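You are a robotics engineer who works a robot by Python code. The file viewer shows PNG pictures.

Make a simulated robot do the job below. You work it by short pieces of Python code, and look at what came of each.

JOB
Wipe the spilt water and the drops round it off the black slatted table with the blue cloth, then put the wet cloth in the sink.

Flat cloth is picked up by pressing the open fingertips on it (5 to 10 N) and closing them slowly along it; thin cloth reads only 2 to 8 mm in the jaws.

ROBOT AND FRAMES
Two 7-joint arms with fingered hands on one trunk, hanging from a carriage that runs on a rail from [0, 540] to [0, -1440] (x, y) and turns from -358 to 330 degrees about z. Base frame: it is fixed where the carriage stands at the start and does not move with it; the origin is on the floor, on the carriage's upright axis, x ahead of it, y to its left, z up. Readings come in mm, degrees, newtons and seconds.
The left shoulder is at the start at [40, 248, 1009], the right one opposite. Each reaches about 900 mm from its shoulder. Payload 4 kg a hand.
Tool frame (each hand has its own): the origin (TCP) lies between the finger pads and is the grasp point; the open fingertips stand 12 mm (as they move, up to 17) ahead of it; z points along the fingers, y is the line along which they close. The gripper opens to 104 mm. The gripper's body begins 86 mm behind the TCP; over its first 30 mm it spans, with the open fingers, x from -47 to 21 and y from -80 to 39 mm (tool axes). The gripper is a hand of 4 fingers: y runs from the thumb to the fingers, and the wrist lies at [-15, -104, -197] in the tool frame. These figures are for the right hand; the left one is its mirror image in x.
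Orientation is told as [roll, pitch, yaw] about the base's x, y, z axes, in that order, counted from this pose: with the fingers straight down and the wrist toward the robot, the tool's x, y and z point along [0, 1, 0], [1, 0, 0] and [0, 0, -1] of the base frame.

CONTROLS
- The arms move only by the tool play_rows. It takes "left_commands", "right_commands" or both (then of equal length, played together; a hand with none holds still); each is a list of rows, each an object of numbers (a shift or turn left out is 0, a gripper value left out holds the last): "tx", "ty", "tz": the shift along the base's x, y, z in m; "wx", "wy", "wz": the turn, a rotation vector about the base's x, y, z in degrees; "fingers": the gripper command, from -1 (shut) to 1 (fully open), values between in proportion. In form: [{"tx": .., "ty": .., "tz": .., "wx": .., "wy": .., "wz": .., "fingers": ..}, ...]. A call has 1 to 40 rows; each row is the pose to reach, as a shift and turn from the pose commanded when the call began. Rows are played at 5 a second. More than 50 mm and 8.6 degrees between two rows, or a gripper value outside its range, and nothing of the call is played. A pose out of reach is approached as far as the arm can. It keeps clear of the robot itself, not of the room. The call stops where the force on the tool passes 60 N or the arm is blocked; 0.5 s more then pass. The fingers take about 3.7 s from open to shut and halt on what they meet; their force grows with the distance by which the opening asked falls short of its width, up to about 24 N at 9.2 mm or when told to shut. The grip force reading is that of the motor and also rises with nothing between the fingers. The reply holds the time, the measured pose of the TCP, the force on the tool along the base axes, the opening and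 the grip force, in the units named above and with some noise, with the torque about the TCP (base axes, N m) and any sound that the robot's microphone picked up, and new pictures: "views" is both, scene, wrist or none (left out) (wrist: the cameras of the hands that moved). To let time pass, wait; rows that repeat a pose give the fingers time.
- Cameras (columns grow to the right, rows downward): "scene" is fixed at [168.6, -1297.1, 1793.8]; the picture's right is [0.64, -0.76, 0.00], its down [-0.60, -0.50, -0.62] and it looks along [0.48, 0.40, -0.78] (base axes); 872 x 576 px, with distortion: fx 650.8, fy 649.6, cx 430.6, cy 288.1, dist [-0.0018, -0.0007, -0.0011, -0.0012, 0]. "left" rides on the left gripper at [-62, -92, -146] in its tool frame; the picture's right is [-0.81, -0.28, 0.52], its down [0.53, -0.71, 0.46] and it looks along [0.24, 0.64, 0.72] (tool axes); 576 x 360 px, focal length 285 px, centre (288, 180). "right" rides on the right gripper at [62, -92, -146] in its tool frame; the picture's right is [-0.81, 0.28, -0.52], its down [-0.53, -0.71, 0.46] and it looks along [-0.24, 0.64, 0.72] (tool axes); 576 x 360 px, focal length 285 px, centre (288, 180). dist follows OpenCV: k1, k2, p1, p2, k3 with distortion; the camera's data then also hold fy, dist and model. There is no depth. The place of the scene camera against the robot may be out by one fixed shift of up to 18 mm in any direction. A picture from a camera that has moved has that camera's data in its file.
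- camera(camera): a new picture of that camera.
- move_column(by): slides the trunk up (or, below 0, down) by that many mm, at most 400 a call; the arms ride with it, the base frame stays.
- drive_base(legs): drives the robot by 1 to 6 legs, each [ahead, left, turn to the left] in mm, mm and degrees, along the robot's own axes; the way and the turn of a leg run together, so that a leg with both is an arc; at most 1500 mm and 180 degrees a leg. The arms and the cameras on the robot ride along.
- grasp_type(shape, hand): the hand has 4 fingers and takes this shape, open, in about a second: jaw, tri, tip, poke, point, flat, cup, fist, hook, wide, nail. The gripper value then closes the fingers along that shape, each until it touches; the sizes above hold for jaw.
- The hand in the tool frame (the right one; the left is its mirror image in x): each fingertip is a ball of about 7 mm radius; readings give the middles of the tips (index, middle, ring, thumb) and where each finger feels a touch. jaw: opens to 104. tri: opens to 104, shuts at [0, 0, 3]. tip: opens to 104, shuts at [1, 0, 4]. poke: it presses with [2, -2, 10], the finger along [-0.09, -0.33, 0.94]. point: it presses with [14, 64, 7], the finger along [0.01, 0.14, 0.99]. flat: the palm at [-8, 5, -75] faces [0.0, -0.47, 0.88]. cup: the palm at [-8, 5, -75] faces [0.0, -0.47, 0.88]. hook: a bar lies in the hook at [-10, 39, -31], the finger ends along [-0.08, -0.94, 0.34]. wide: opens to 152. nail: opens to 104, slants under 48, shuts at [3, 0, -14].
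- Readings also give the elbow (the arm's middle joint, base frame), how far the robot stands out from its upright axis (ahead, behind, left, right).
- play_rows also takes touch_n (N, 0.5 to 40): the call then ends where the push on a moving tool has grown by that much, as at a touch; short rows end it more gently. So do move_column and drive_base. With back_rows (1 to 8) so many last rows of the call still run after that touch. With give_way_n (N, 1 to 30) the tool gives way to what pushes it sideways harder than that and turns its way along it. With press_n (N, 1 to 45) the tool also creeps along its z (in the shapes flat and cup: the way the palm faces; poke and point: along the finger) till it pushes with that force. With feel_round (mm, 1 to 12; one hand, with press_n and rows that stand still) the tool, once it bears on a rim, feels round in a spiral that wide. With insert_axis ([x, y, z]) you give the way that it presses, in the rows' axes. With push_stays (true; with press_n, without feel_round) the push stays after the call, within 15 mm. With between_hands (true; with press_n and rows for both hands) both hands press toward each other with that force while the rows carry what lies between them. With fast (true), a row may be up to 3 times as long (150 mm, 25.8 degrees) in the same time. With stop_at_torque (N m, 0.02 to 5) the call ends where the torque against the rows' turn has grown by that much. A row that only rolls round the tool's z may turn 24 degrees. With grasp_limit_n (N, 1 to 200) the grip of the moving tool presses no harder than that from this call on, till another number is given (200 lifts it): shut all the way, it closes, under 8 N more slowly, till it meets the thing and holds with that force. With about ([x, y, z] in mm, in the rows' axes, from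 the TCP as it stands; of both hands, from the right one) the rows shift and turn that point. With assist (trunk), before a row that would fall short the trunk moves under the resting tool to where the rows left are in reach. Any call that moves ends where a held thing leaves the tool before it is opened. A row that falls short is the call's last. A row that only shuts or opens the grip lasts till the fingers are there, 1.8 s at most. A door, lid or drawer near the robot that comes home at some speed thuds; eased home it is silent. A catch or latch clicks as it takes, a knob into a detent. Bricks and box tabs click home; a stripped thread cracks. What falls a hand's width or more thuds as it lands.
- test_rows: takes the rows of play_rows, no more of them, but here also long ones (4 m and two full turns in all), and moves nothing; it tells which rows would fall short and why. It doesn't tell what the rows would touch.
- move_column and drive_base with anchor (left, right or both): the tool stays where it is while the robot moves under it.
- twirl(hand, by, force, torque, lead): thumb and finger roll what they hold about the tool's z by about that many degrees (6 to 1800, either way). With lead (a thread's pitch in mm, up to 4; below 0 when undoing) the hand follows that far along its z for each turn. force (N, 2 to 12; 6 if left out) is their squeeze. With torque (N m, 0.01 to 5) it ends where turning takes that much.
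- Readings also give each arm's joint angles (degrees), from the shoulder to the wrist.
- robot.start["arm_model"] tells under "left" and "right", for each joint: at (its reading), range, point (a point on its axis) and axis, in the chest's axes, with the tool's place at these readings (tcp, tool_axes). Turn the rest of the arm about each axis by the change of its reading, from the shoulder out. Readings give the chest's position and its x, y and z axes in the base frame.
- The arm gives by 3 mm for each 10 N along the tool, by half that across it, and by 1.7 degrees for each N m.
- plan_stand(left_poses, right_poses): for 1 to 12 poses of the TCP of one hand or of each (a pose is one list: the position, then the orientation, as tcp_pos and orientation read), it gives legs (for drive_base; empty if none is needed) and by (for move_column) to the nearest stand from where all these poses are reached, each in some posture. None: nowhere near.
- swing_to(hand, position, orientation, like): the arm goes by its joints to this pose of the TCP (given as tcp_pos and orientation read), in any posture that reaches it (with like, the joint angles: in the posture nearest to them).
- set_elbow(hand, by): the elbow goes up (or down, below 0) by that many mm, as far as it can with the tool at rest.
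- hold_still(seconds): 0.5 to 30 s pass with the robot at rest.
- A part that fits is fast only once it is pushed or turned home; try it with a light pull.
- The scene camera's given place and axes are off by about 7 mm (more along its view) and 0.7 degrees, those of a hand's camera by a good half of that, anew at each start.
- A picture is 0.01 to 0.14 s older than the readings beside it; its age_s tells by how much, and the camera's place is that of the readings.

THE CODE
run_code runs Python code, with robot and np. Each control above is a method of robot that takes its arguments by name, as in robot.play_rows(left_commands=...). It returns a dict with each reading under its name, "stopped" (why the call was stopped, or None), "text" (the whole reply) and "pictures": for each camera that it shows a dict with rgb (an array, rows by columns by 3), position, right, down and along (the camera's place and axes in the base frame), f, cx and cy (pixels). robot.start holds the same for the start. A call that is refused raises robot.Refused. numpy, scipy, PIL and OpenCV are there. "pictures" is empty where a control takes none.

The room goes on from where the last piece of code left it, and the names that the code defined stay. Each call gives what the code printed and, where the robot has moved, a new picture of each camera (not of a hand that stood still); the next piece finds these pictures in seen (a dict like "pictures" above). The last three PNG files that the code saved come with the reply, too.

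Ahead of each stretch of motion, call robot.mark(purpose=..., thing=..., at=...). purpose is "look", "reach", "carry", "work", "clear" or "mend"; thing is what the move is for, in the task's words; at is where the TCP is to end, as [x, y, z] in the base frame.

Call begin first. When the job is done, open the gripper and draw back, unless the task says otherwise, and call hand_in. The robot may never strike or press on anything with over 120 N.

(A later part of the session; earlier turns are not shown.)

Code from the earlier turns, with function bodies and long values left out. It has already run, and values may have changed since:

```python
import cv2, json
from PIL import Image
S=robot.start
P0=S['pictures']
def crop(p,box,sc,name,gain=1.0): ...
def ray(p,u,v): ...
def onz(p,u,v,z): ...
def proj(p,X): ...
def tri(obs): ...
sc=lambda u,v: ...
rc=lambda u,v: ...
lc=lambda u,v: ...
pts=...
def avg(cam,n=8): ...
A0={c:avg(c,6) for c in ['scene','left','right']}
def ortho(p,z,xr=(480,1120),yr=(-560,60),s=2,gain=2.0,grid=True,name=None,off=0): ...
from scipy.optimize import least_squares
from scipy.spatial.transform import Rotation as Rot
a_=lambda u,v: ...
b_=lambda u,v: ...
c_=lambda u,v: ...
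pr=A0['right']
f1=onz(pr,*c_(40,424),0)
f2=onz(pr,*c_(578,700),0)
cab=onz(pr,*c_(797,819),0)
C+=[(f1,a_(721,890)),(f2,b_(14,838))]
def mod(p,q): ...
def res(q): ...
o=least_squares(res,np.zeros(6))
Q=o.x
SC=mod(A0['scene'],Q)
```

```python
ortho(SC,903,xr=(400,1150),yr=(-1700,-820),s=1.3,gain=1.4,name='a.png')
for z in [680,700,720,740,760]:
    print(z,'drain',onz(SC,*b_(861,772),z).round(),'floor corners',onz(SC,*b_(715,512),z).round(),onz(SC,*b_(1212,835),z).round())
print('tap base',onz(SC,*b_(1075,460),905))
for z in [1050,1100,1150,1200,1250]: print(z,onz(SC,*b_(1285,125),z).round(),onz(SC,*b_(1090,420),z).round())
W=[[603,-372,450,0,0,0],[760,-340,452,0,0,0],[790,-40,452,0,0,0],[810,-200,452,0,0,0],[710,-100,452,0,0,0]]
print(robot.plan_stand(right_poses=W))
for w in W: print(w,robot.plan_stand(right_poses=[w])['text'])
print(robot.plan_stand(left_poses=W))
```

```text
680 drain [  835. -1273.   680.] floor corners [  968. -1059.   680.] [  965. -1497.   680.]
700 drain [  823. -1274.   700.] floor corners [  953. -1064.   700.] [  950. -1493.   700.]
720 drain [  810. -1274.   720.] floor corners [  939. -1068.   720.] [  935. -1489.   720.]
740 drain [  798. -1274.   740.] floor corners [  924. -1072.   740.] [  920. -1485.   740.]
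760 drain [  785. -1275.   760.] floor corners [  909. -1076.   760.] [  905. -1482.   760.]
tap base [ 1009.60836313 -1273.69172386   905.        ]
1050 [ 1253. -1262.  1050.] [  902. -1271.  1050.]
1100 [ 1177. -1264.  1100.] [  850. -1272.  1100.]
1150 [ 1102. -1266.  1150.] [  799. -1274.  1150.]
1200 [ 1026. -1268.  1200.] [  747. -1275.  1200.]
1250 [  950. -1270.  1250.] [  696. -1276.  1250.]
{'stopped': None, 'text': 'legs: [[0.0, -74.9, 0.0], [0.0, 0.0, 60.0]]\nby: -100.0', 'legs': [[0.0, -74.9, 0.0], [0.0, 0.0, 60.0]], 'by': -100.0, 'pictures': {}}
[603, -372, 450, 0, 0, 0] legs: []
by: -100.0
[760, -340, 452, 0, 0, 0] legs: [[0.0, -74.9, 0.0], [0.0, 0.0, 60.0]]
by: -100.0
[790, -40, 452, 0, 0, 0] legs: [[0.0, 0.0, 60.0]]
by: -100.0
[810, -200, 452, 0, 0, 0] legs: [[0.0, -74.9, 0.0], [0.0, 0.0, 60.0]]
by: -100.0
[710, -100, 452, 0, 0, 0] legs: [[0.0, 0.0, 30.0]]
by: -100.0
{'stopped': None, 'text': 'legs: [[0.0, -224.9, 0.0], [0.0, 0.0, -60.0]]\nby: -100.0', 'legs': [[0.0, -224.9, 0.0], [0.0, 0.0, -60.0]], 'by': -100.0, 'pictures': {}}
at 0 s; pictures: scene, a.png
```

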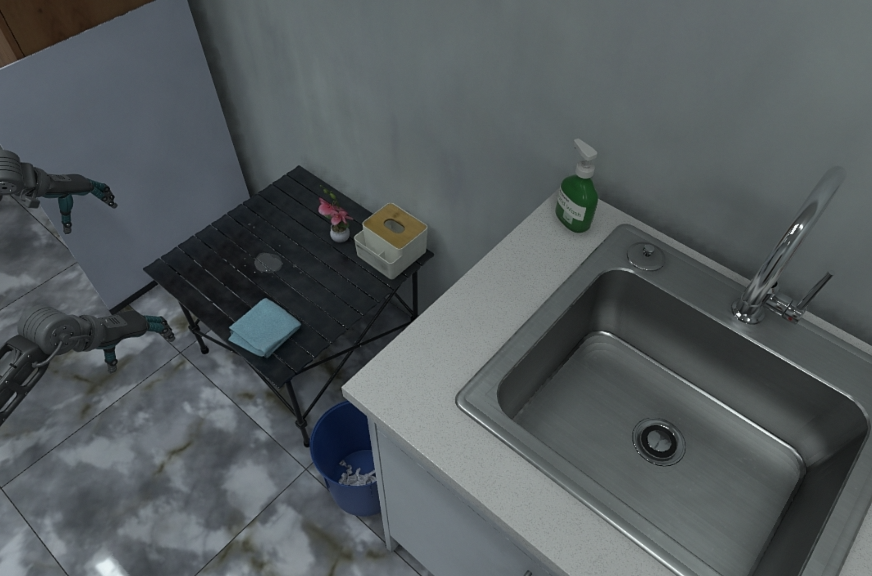

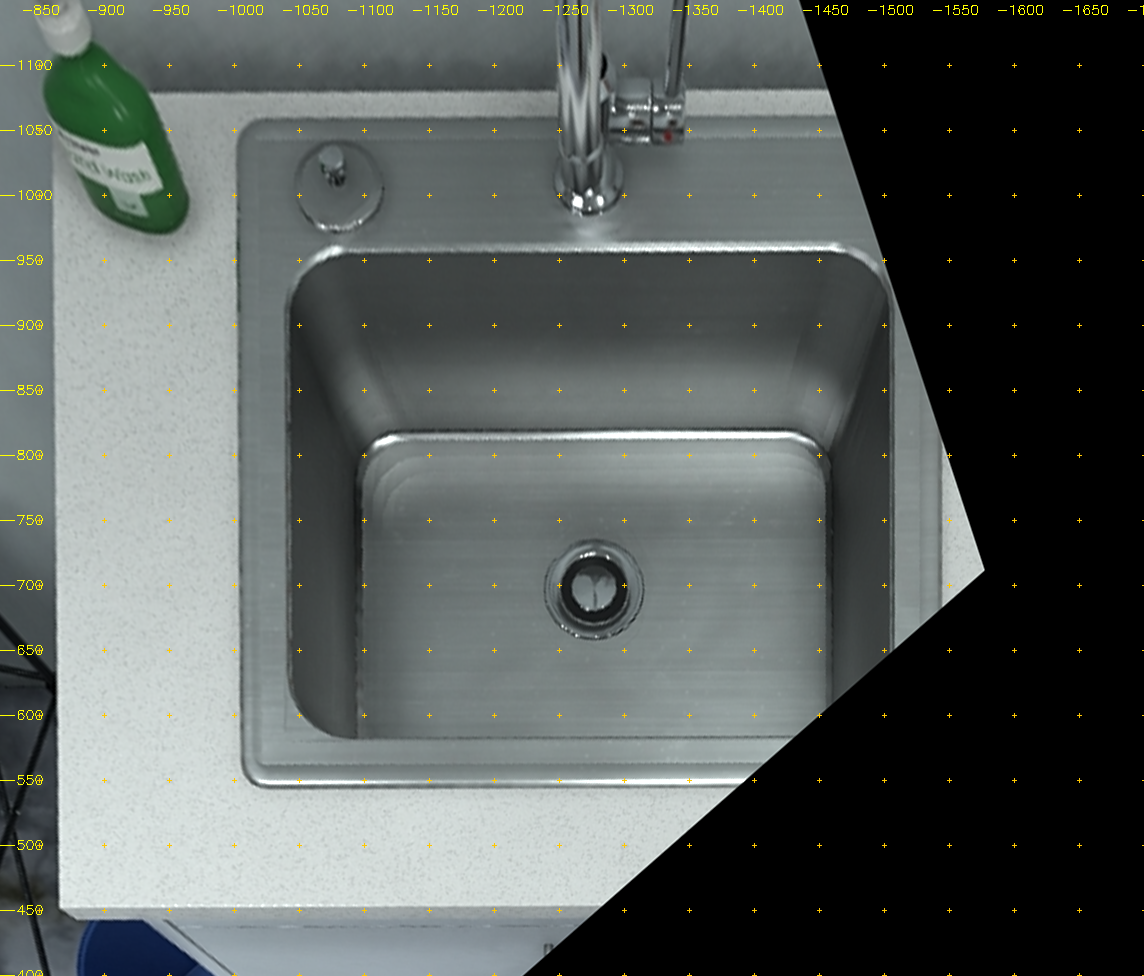

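```python
print('blossom',tri([(SC,*sc(838,265)[1:]),rc(888,50)]), 'petal',tri([(SC,*sc(890,275)[1:]),rc(908,120)]))
AM=S['arm_model']['right']
R0=np.array([[0,1,0],[1,0,0],[0,0,-1]],float).T
def fk(q):
    R=np.eye(3);t=np.zeros(3);P=[]
    for i in range(7):
        p=np.array(AM['point'][i]);a=np.array(AM['axis'][i]);a=a/np.linalg.norm(a)
        P.append(R@p+t)
        Ri=Rot.from_rotvec(a*np.radians(q[i]-AM['at'][i])).as_matrix()
        t=t+R@(p-Ri@p);R=R@Ri
    return R@np.array(AM['tcp'])+t,R@np.array(AM['tool_axes']).T,P
def Rof(rpy): return Rot.from_euler('xyz',rpy,degrees=True).as_matrix()@R0
def ik(pose,stand,q0):
    y,th,z=stand;Rc=Rot.from_euler('z',th,degrees=True).as_matrix();c=np.array([0,y,z])
    pt=Rc.T@(np.array(pose[:3])-c);Rt=Rc.T@Rof(pose[3:])
    rg=np.array(AM['range'])
    def f(q):
        p,R,P=fk(q)
        return np.concatenate([p-pt,300*Rot.from_matrix(R@Rt.T).as_rotvec(),0.01*(q-q0)])
    o=least_squares(f,np.clip(q0,rg[:,0]+1,rg[:,1]-1),bounds=(rg[:,0],rg[:,1]))
    P=fk(o.x)[2]
    return o.x,np.linalg.norm(o.fun[:6]),Rc@P[3]+c,Rc@P[5]+c,np.linalg.norm(P[5]-P[1])
for st in [(-100,35,900),(-110,45,900)]:
    q=np.array(AM['at']);print(st)
    for w in [[608,-372,520,0,0,0],[608,-372,445,0,0,0],[715,-330,450,0,0,0],[715,-120,450,0,0,0],[810,-40,450,0,0,0],[810,-340,450,0,0,0]]:
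        q,e,el,wr,d=ik(w,st,q);print(w,q.round(),round(e,1),el.round(),round(d))
```

```text
blossom (array([ 929.6, -316.3,  553.5]), [1.2, 1.2]) petal (array([ 957.2, -337.1,  529.3]), [5.0, 5.0])
(-100, 35, 900)
[608, -372, 520, 0, 0, 0] [-38.  36.  38. 120.  31. -66.  30.] 0.0 [ 181. -527.  686.] 391
[608, -372, 445, 0, 0, 0] [-36.  32.  30. 112.  25. -56.  29.] 0.0 [ 174. -510.  668.] 431
[715, -330, 450, 0, 0, 0] [-12.  39.  18.  94.  24. -59.  27.] 0.0 [ 279. -465.  652.] 508
[715, -120, 450, 0, 0, 0] [ 11.  23.  -2.  89.   1. -70.  38.] 0.0 [ 321. -334.  613.] 524
[810, -40, 450, 0, 0, 0] [ 37.  17.  -8.  54.  -3. -60.  37.] 0.0 [ 401. -231.  670.] 629
[810, -340, 450, 0, 0, 0] [ 11.  37.  16.  69.  24. -56.  12.] 0.0 [ 356. -401.  657.] 592
(-110, 45, 900)
[608, -372, 520, 0, 0, 0] [-49.  25.  50. 124.  33. -63.  27.] 0.0 [ 174. -510.  697.] 374
[608, -372, 445, 0, 0, 0] [-45.  22.  42. 115.  27. -54.  26.] 0.0 [ 169. -492.  677.] 416
[715, -330, 450, 0, 0, 0] [-27.  35.  35.  99.  26. -58.  27.] 0.0 [ 278. -463.  659.] 487
[715, -120, 450, 0, 0, 0] [ -0.  25.  11.  97.   3. -71.  40.] 0.0 [ 326. -340.  609.] 494
[810, -40, 450, 0, 0, 0] [ 25.  23.   3.  67.  -2. -65.  37.] 0.0 [ 405. -240.  644.] 597
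[810, -340, 450, 0, 0, 0] [ -3.  36.  35.  76.  25. -58.  10.] 0.0 [ 355. -393.  645.] 570
at 0 s; pictures: none, as the robot has not moved
```

```python
robot.mark(purpose="reach",thing="blue cloth",at=[608,-372,452])
r=robot.drive_base(legs=[[0,-100,0],[0,0,40]])
print(r['stopped'],r['robot x, y, heading'])
if not r['stopped']:
    r=robot.move_column(by=-110)
print(r['text'])
```

```text
None [-1.4, -96.7, 39.7]
time: 5.0
left_tcp_pos: [343.8, 205.5, 569.0]
left_orientation: [0.0, 0.0, 39.6]
left_force: [0.5, -0.2, 0.2]
left_moment: [0.0, -0.03, 0.01]
left_gripper_width: 103.4
left_grasp_force: 0.1
left_shape: jaw
left_fingertips: [[-5.0, 57.8, 2.2], [11.0, 59.5, 4.1], [28.3, 60.1, -0.1], [0.0, -59.1, 2.1]]
left_joint angles: [12.5, 1.9, -38.8, 117.2, -13.8, -96.5, 35.2]
left_elbow: [-50.4, 169.5, 585.3]
right_tcp_pos: [496.2, -196.2, 568.0]
right_orientation: [0.0, 0.0, 39.8]
right_force: [0.2, 0.4, 0.2]
right_moment: [-0.01, -0.01, 0.03]
right_gripper_width: 103.6
right_grasp_force: 0.1
right_shape: jaw
right_fingertips: [[6.3, 58.2, 3.0], [-11.5, 59.1, 4.0], [-27.8, 59.1, 0.7], [-0.1, -59.1, 2.1]]
right_joint angles: [-49.6, 37.8, 35.3, 143.5, 42.4, -64.2, 14.1]
right_elbow: [193.6, -539.7, 718.9]
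trunk travel left (down, up): [-21.0, 742.0]
robot x, y, heading: [-1.4, -96.7, 39.7]
stands out: [536.0, 193.0, 318.0, 539.0]
chest position: [-0.2, -101.0, 899.7]
chest axes: [[0.7695, 0.6387, 0.0001], [-0.6387, 0.7695, -0.0001], [-0.0001, 0.0, 1.0]]
at 5 s; pictures: scene, right, left
```

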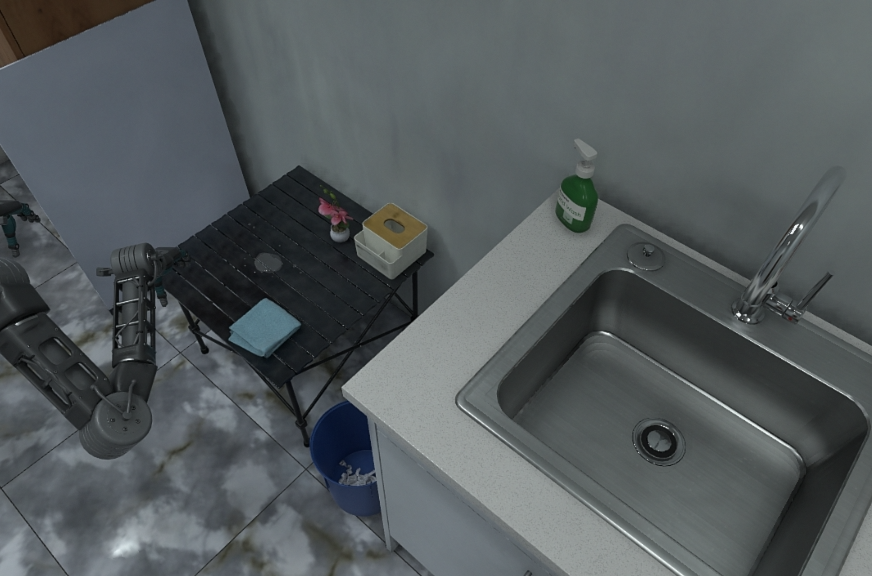

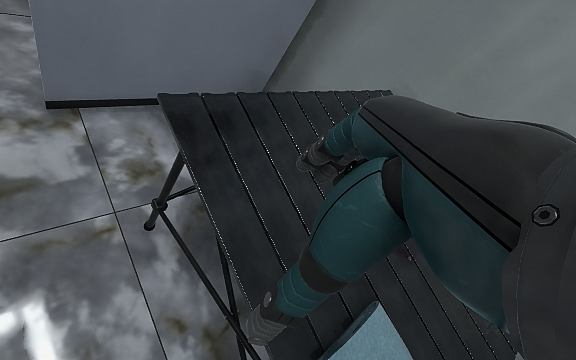

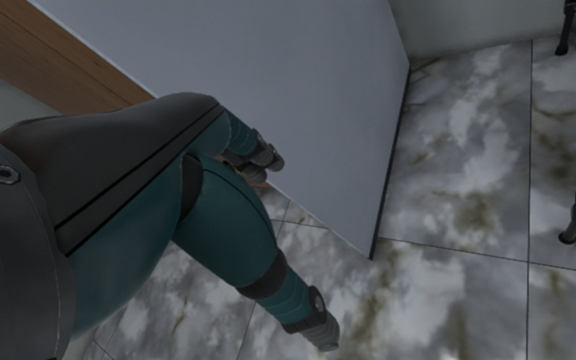

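```python
for k in ['clothBL','clothBR','clothFL','clothFR']:
    o=[(SC,*pts[k][0][1:]),pts[k][1]];print(k,tri(o))
def rows_path(cur,wps,step=30,ang=6,ease=True,f0=None,f1=None):
    # cur, wps: [x,y,z,roll,pitch,yaw]; polyline, resampled, eased at both ends
    Wp=np.array([cur]+list(wps),float)
    d=np.maximum(np.linalg.norm(np.diff(Wp[:,:3],axis=0),axis=1)/step,np.linalg.norm(np.diff(Wp[:,3:],axis=0),axis=1)/ang)
    s=np.concatenate([[0],np.cumsum(d)])
    n=int(np.ceil(s[-1]))+(2 if ease else 0)
    w=np.ones(n)
    if ease and n>=4: w[0]=w[-1]=0.35;w[1]=w[-2]=0.7
    u=np.cumsum(w)/w.sum()
    Rc=Rot.from_euler('xyz',cur[3:],degrees=True);out=[]
    for ui in u:
        p=np.array([np.interp(ui*s[-1],s,Wp[:,j]) for j in range(6)])
        rv=(Rot.from_euler('xyz',p[3:],degrees=True)*Rc.inv()).as_rotvec(degrees=True)
        t=(p[:3]-Wp[0,:3])/1000
        row=dict(tx=t[0],ty=t[1],tz=t[2],wx=rv[0],wy=rv[1],wz=rv[2])
        if f1 is not None: row['fingers']=f0+(f1-f0)*ui
        out.append({k:round(float(v),5) for k,v in row.items()})
    return out
def pose(r): return list(r['right_tcp_pos'])+list(r['right_orientation'])
def show(r): print('\n'.join(l for l in r['text'].split('\n') if not l.startswith('left_') and not l.startswith('chest axes')),'\nstopped:',r['stopped'])
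rows=rows_path(pose(r),[[604,-366,510,0,0,0]],step=35,ang=7,f0=1,f1=0.5)
print(len(rows),robot.test_rows(right_commands=rows)['text'])
print(robot.test_rows(right_commands=[dict(tx=.11,ty=-.17,tz=-.12,wz=-40),dict(tx=.32,ty=-.15,tz=-.12,wz=-40),dict(tx=.32,ty=.17,tz=-.12,wz=-40),dict(tx=.7,ty=0,tz=-.12,wz=-40)])['text'])
```

```text
clothBL (array([ 660.1, -313.2,  455.3]), [0.8, 0.8])
clothBR (array([ 666.1, -440.3,  453. ]), [0.1, 0.1])
clothFL (array([ 541.1, -318.3,  455. ]), [1.2, 1.2])
clothFR (array([ 549.4, -447.9,  468.3]), [4.2, 4.2])
8 every row is in reach
right fingertips at the last pose, as now bent (base frame): [[662.0, -361.0, 506.0], [663.0, -378.0, 505.0], [663.0, -395.0, 509.0], [545.0, -367.0, 507.0]]
right hand would fall short: row 4 (row 4: the arm is stretched; short by 331.0 mm and 0.0 degrees; no clear posture reaches the last pose from here; with assist the robot looks for a place from which the rows are in reach)
right fingertips at the last pose, as now bent (base frame): [[1254.0, -192.0, 444.0], [1255.0, -209.0, 443.0], [1255.0, -226.0, 447.0], [1137.0, -197.0, 445.0]]
at 5 s; pictures: scene
```

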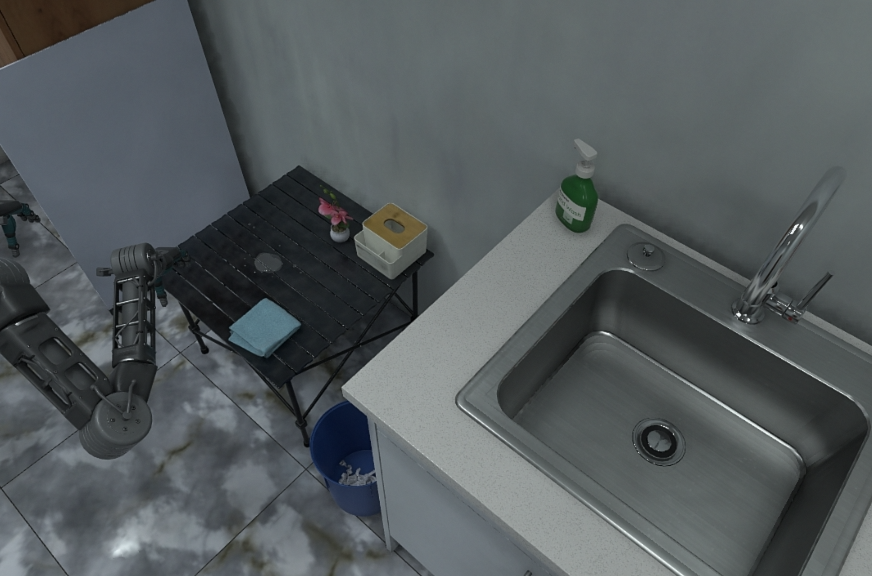

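```python
robot.mark(purpose="reach",thing="blue cloth",at=[605,-373,460])
rows=rows_path(pose(r),[[595,-357,520,0,0,6],[605,-373,490,0,0,2]],step=35,ang=7,f0=1,f1=0.5)
r=robot.play_rows(right_commands=rows);show(r)
p=robot.camera(camera='right')['pictures']['right'];crop(p,(130,80,450,360),4,'a.png',1.4)
p=robot.camera(camera='scene')['pictures']['scene'];crop(p,(170,250,330,390),7,'b.png',1.5)
```

```text
time: 7.6
right_tcp_pos: [605.5, -373.6, 489.0]
right_orientation: [0.0, 0.0, 1.9]
right_force: [-0.2, 0.1, -0.6]
right_moment: [-0.05, -0.03, 0.0]
right_gripper_width: 77.8
right_grasp_force: 0.1
right_shape: jaw
right_fingertips: [[6.0, 46.6, 4.5], [-10.8, 45.5, 4.2], [-27.4, 46.8, -0.6], [-0.5, -47.4, 2.5]]
right_joint angles: [-43.3, 28.5, 42.2, 118.5, 31.7, -59.3, 24.3]
right_elbow: [172.3, -509.7, 683.9]
right joints allow a turn about the tool's z of: [230.0, -200.0]
trunk travel left (down, up): [-21.0, 742.0]
robot x, y, heading: [-1.4, -96.7, 39.7]
stands out: [535.0, 205.0, 319.0, 667.0]
chest position: [-0.5, -100.9, 900.2] 
stopped: None
at 8 s; pictures: scene, right, a.png, b.png
```

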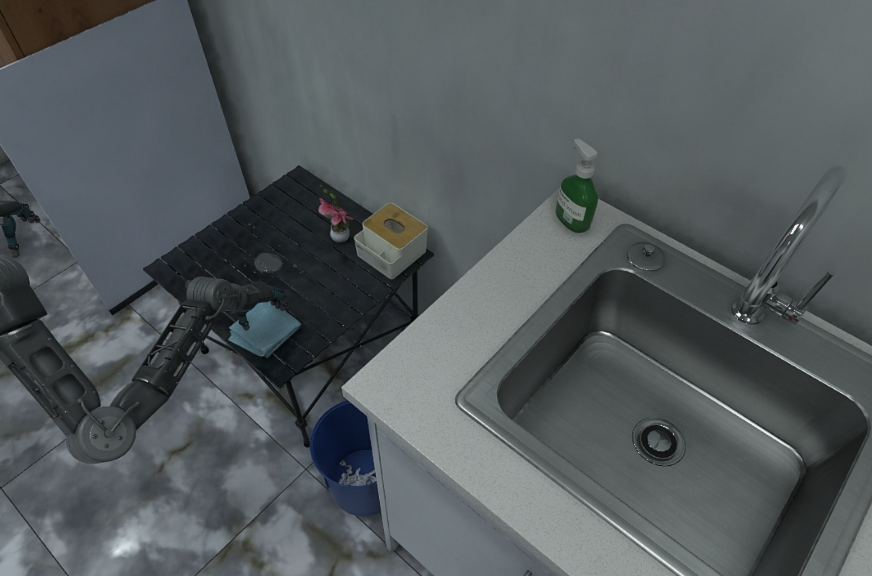

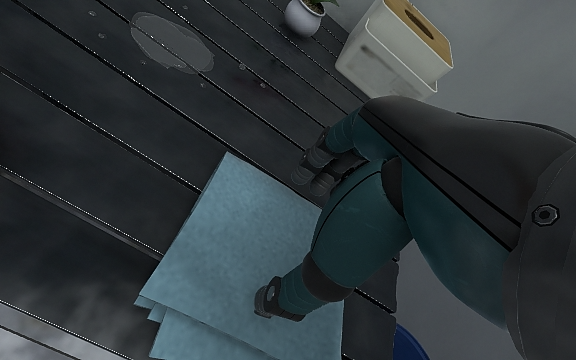

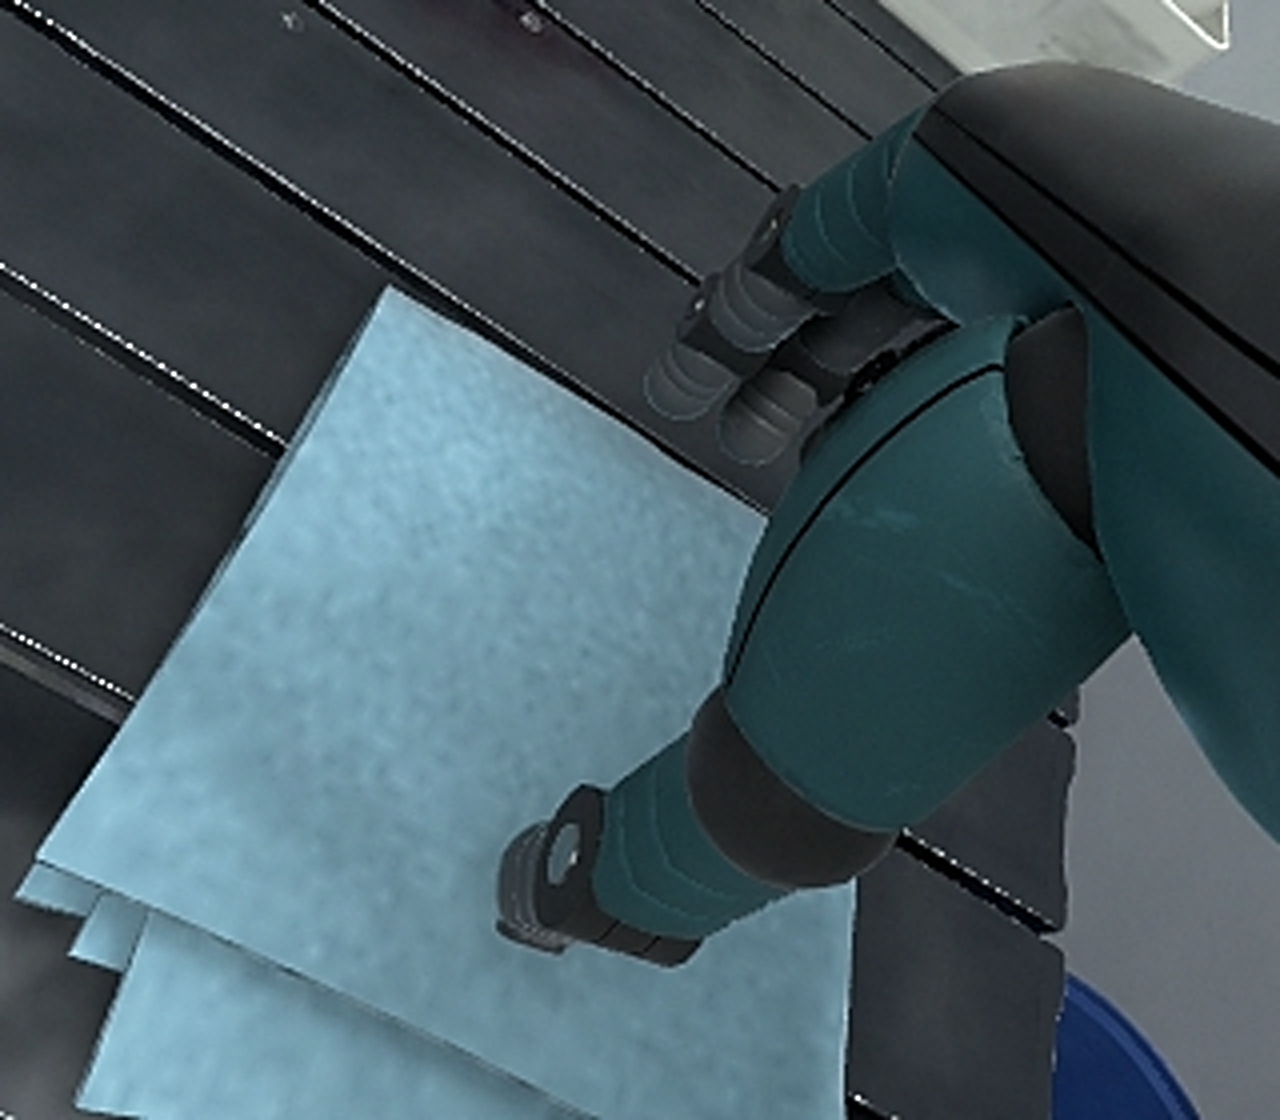

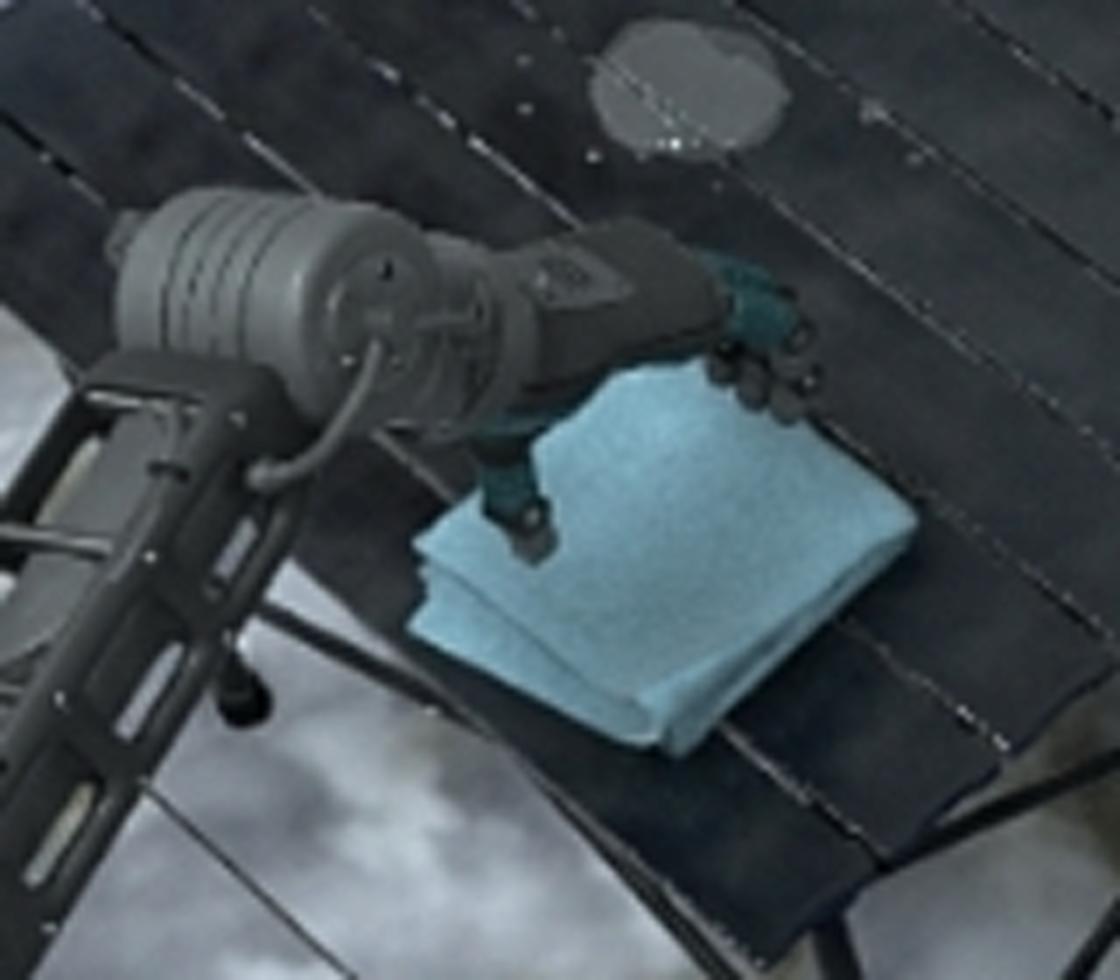

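```python
R1=avg('right',5)
ortho(R1,437,xr=(640,900),yr=(-420,-60),s=3.5,gain=2.5,name='a.png')
e_=lambda u,v:(R1,130+(u+.5)/4-.5,80+(v+.5)/4-.5)
print('BL',tri([e_(390,286),pts['clothBL'][1],(SC,*pts['clothBL'][0][1:])]))
print('FL',tri([e_(37,857),pts['clothFL'][1],(SC,*pts['clothFL'][0][1:])]))
print('far edge',onz(*e_(765,521),453),'near edge',onz(*e_(540,1095),457))
print('d3',tri([e_(531,21),pts['d3'][2],(SC,*pts['d3'][0][1:])]))
S1=mod(avg('scene',10),Q)
ortho(S1,437,xr=(500,1090),yr=(-540,40),s=2,gain=4,off=10,name='b.png',grid=False)
```

```text
BL (array([ 659.9, -313.7,  455.9]), [0.7, 0.9, 0.8])
FL (array([ 542.7, -318.4,  454.2]), [2.2, 0.8, 2.3])
far edge [ 668.02269838 -410.18300335  453.        ] near edge [ 546.45706488 -399.48287164  457.        ]
d3 (array([ 785.2, -302.7,  436.1]), [1.3, 1.3, 0.8])
at 8 s; pictures: a.png, b.png
```

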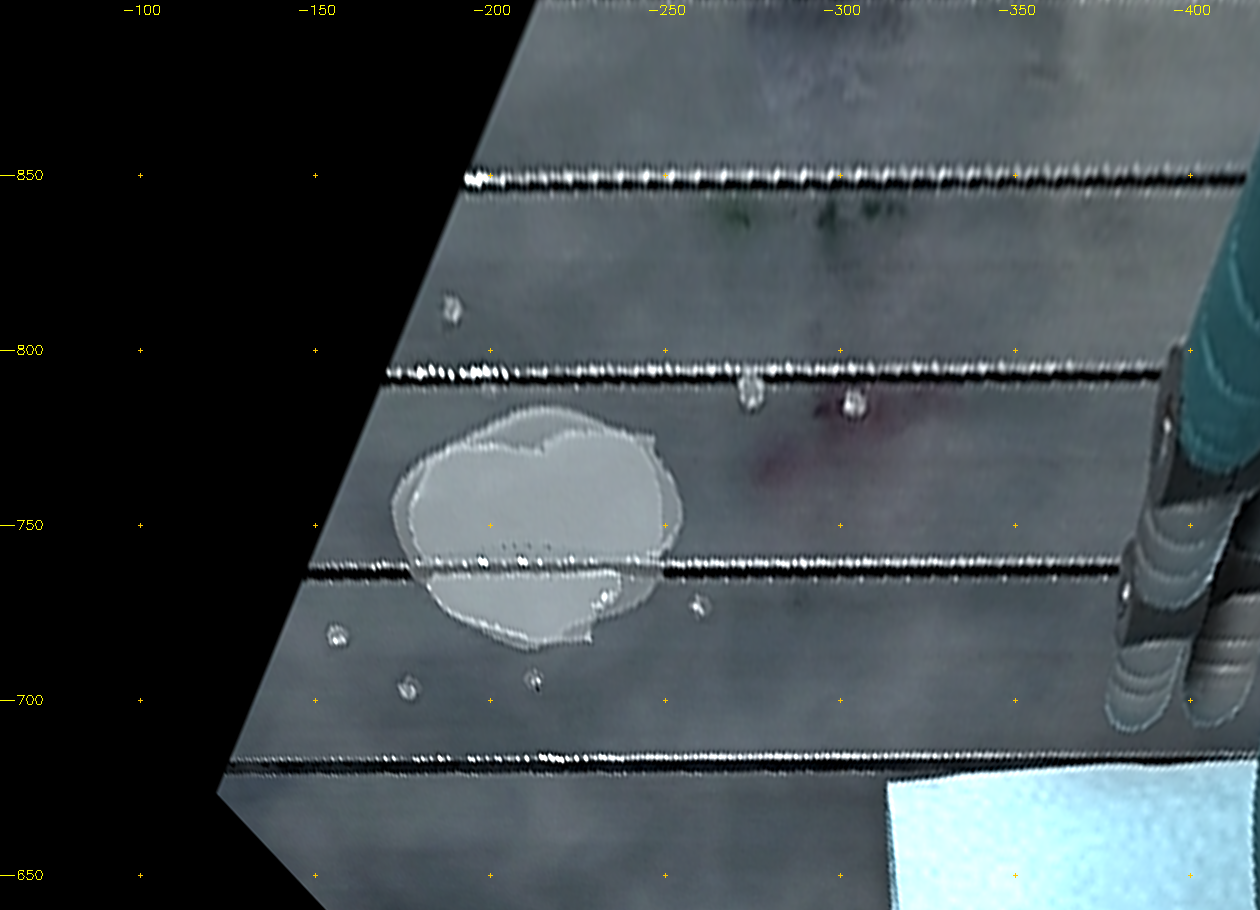

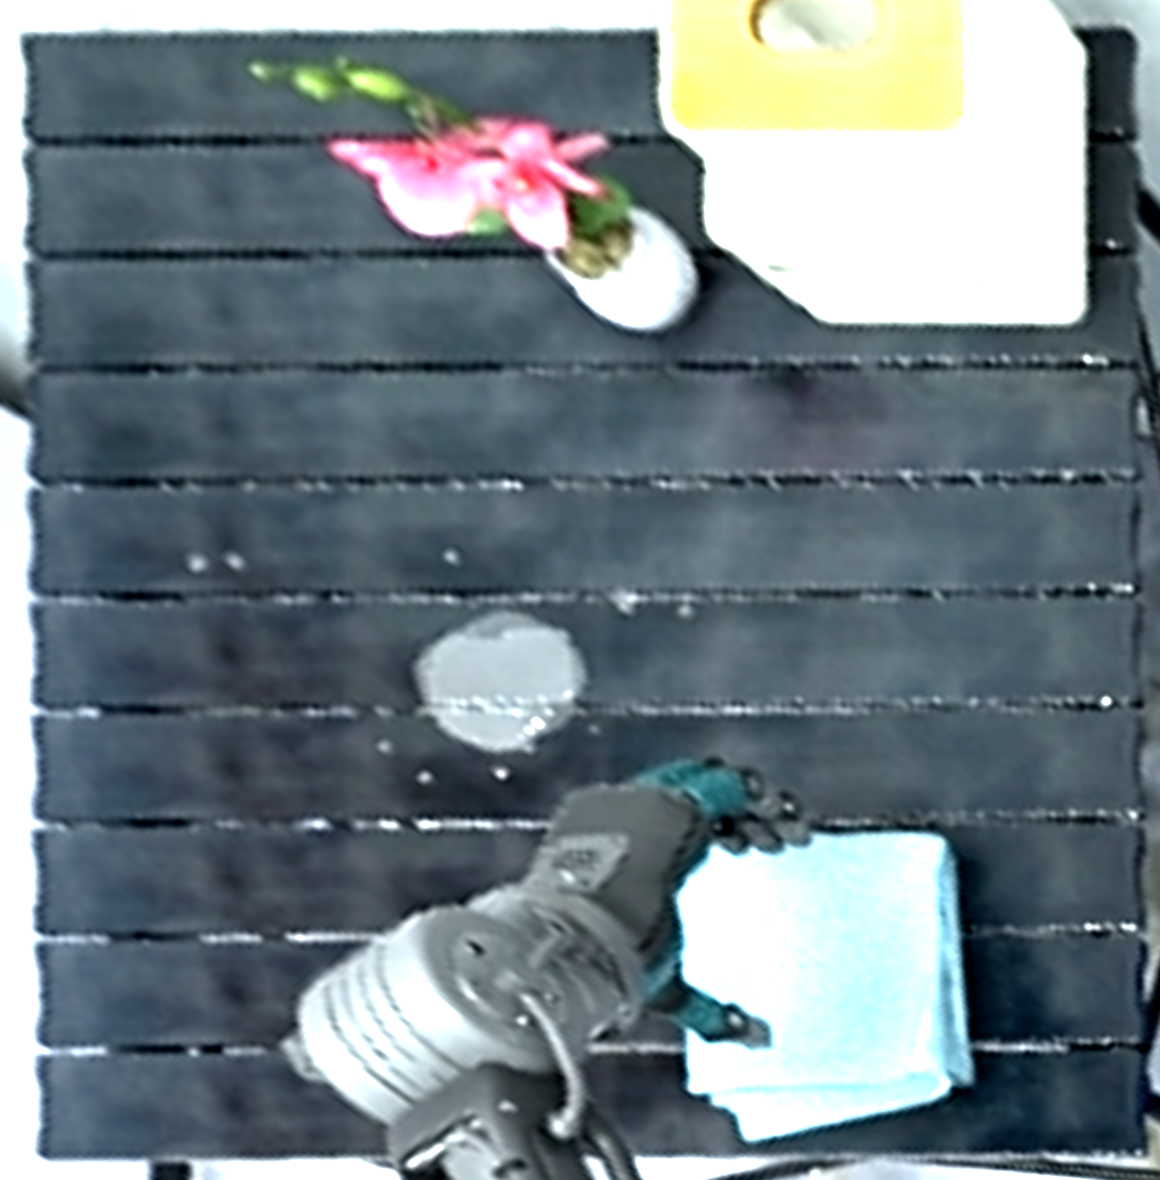

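```python
robot.mark(purpose="reach",thing="blue cloth",at=[606,-373,455])
rows=[dict(tz=-0.005*i) for i in range(1,5)]+[dict(tz=-0.020-0.003*i) for i in range(1,10)]
r=robot.play_rows(right_commands=rows,touch_n=4);show(r)
```

```text
time: 10.6
right_tcp_pos: [606.3, -375.0, 452.2]
right_orientation: [0.0, -0.1, 1.9]
right_force: [0.0, 0.8, 2.3]
right_moment: [-0.03, -0.03, -0.01]
right_gripper_width: 78.2
right_grasp_force: 0.1
right_shape: jaw
right_fingertips: [[6.0, 46.6, 4.5], [-10.8, 45.5, 4.2], [-27.4, 46.8, -0.6], [-0.5, -47.4, 2.5]]
right_joint angles: [-41.5, 27.2, 38.4, 114.1, 28.8, -54.8, 23.6]
right_elbow: [164.7, -499.6, 674.5]
right joints allow a turn about the tool's z of: [230.0, -200.0]
trunk travel left (down, up): [-22.0, 741.0]
robot x, y, heading: [-1.4, -96.7, 39.7]
stands out: [535.0, 199.0, 318.0, 668.0]
chest position: [-0.1, -101.2, 900.2]
stopped in row 12 (right hand): the force on the tool changed by as much as was asked; the commanded pose now lies on the row's line, as far along as the tool got 
stopped: stopped in row 12 (right hand): the force on the tool changed by as much as was asked; the commanded pose now lies on the row's line, as far along as the tool got
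at 11 s; pictures: scene, right
```

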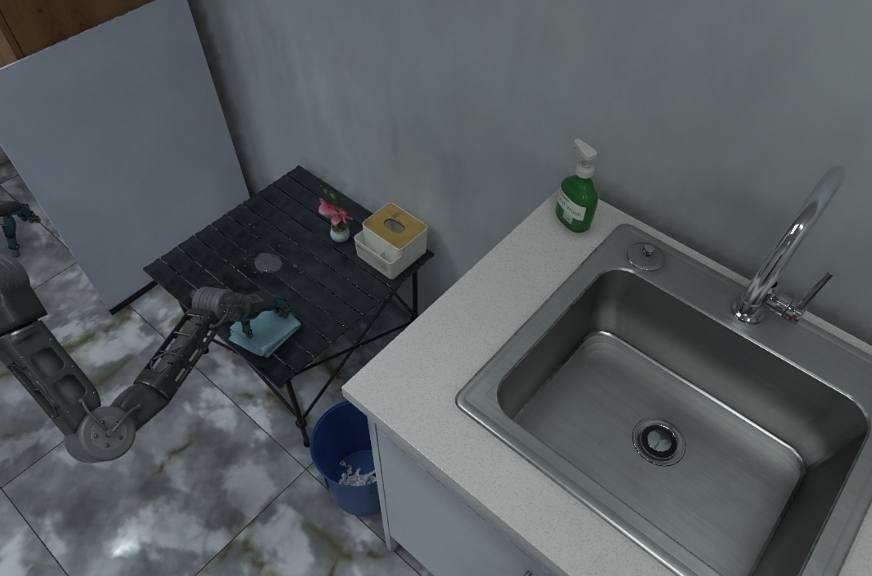

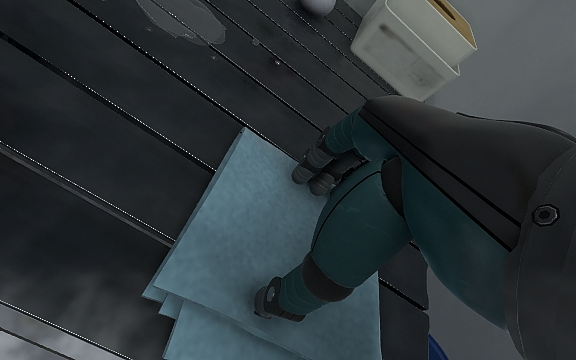

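```python
robot.mark(purpose="reach",thing="blue cloth",at=[606,-375,450])
rows=[dict(fingers=0.5)]*3+[dict(fingers=float(f)) for f in np.linspace(0.5,-1,19)[1:]]+[dict(fingers=-1)]*2
r=robot.play_rows(right_commands=rows,press_n=8);show(r)
def looks(box=(170,220,350,390),s=6):
    p=robot.camera(camera='right')['pictures']['right'];crop(p,(0,0,450,360),2.8,'a.png',1.6)
    p=avg('scene',3);crop(p,box,s,'b.png',1.8)
looks()
```

```text
time: 17.7
right_tcp_pos: [607.7, -375.0, 447.8]
right_orientation: [0.0, -0.5, 2.1]
right_force: [1.1, -0.7, 7.7]
right_mean force: [0.34, -0.14, 7.15]
right_moment: [-0.02, -0.08, 0.02]
right_gripper_width: 17.8
right_grasp_force: 23.9
right_shape: jaw
right_fingertips: [[6.7, 17.0, 3.8], [-10.4, 16.6, 3.0], [-28.3, 13.4, 0.7], [1.2, -10.8, 0.9]]
right_joint angles: [-41.2, 26.9, 38.0, 113.5, 28.4, -54.0, 23.4]
right_elbow: [162.4, -499.2, 673.6]
right joints allow a turn about the tool's z of: [230.0, -200.0]
trunk travel left (down, up): [-22.0, 741.0]
robot x, y, heading: [-1.4, -96.7, 39.7]
stands out: [536.0, 198.0, 318.0, 659.0]
chest position: [1.2, -101.2, 900.2] 
stopped: None
at 18 s; pictures: scene, right, a.png, b.png
```

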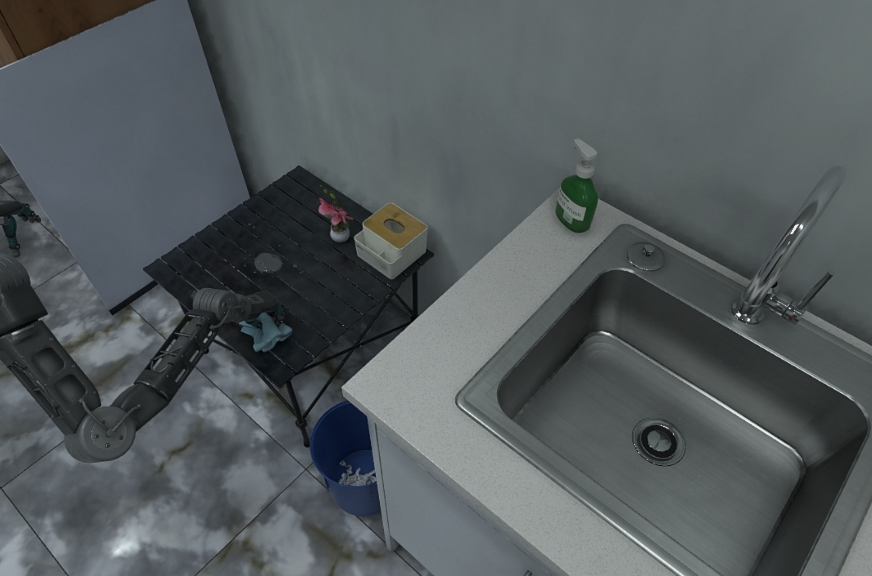

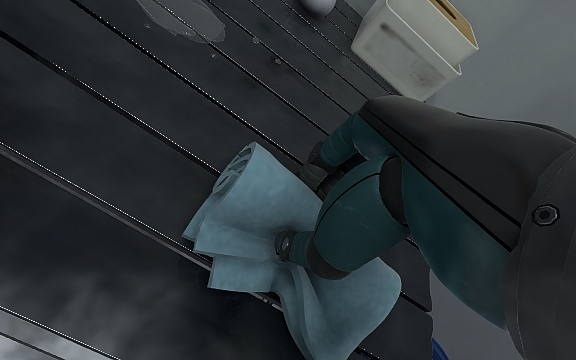

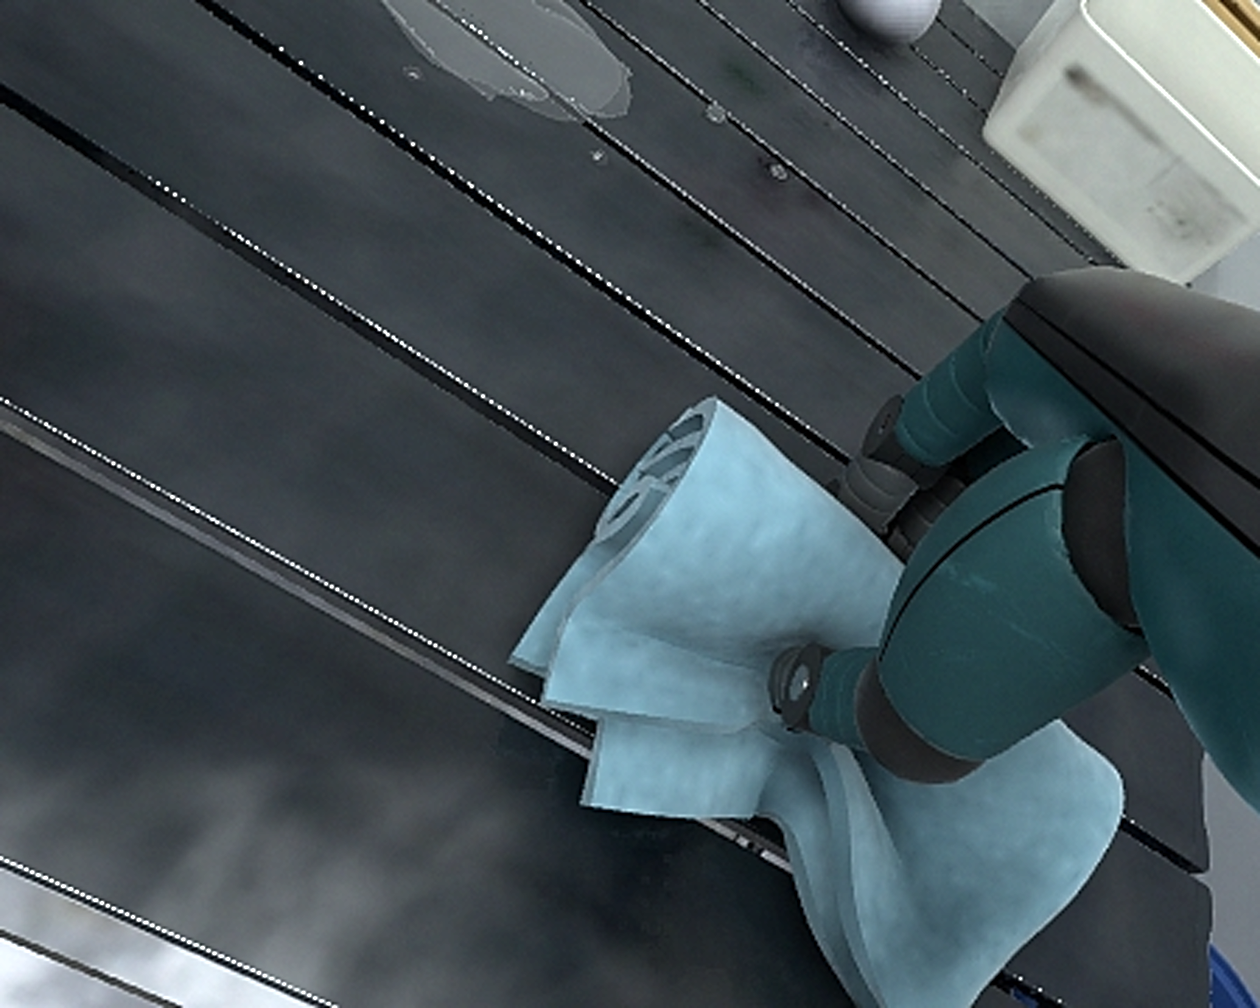

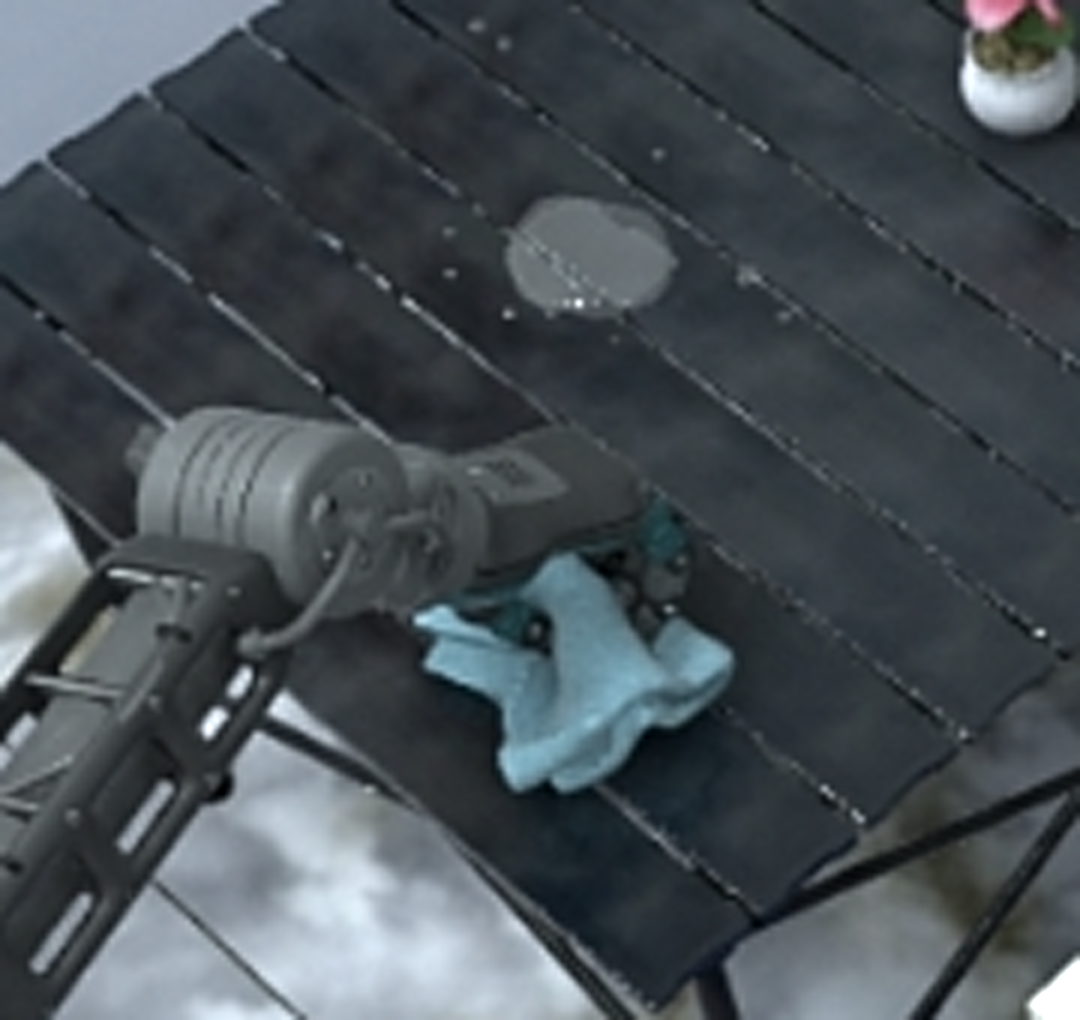

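```python
robot.mark(purpose="carry",thing="blue cloth",at=[716,-322,452])
c=pose(r)
rows=rows_path(c,[[c[0]+2,c[1]+1,470,0,-0.3,2],[630,-364,486,0,0,2],[690,-334,486,0,0,1],[712,-324,474,0,0,0],[716,-322,462,0,0,0]],step=24)
r=robot.play_rows(right_commands=rows);show(r)
looks()
```

```text
time: 20.0
right_tcp_pos: [713.8, -321.2, 457.2]
right_orientation: [0.1, 0.6, -0.3]
right_force: [-1.0, 0.3, 0.3]
right_moment: [0.0, -0.02, 0.03]
right_gripper_width: 15.3
right_grasp_force: 24.6
right_shape: jaw
right_fingertips: [[5.2, 16.2, 4.3], [-11.2, 16.6, 3.9], [-27.8, 11.9, 1.2], [-0.1, -11.6, 1.5]]
right_joint angles: [-19.3, 38.4, 26.0, 97.5, 25.7, -60.5, 28.9]
right_elbow: [281.5, -462.9, 657.7]
right joints allow a turn about the tool's z of: [180.0, -170.0]
trunk travel left (down, up): [-22.0, 741.0]
robot x, y, heading: [-1.4, -96.7, 39.7]
stands out: [535.0, 94.0, 319.0, 686.0]
chest position: [-0.4, -99.8, 900.3] 
stopped: None
at 20 s; pictures: scene, right, a.png, b.png
```

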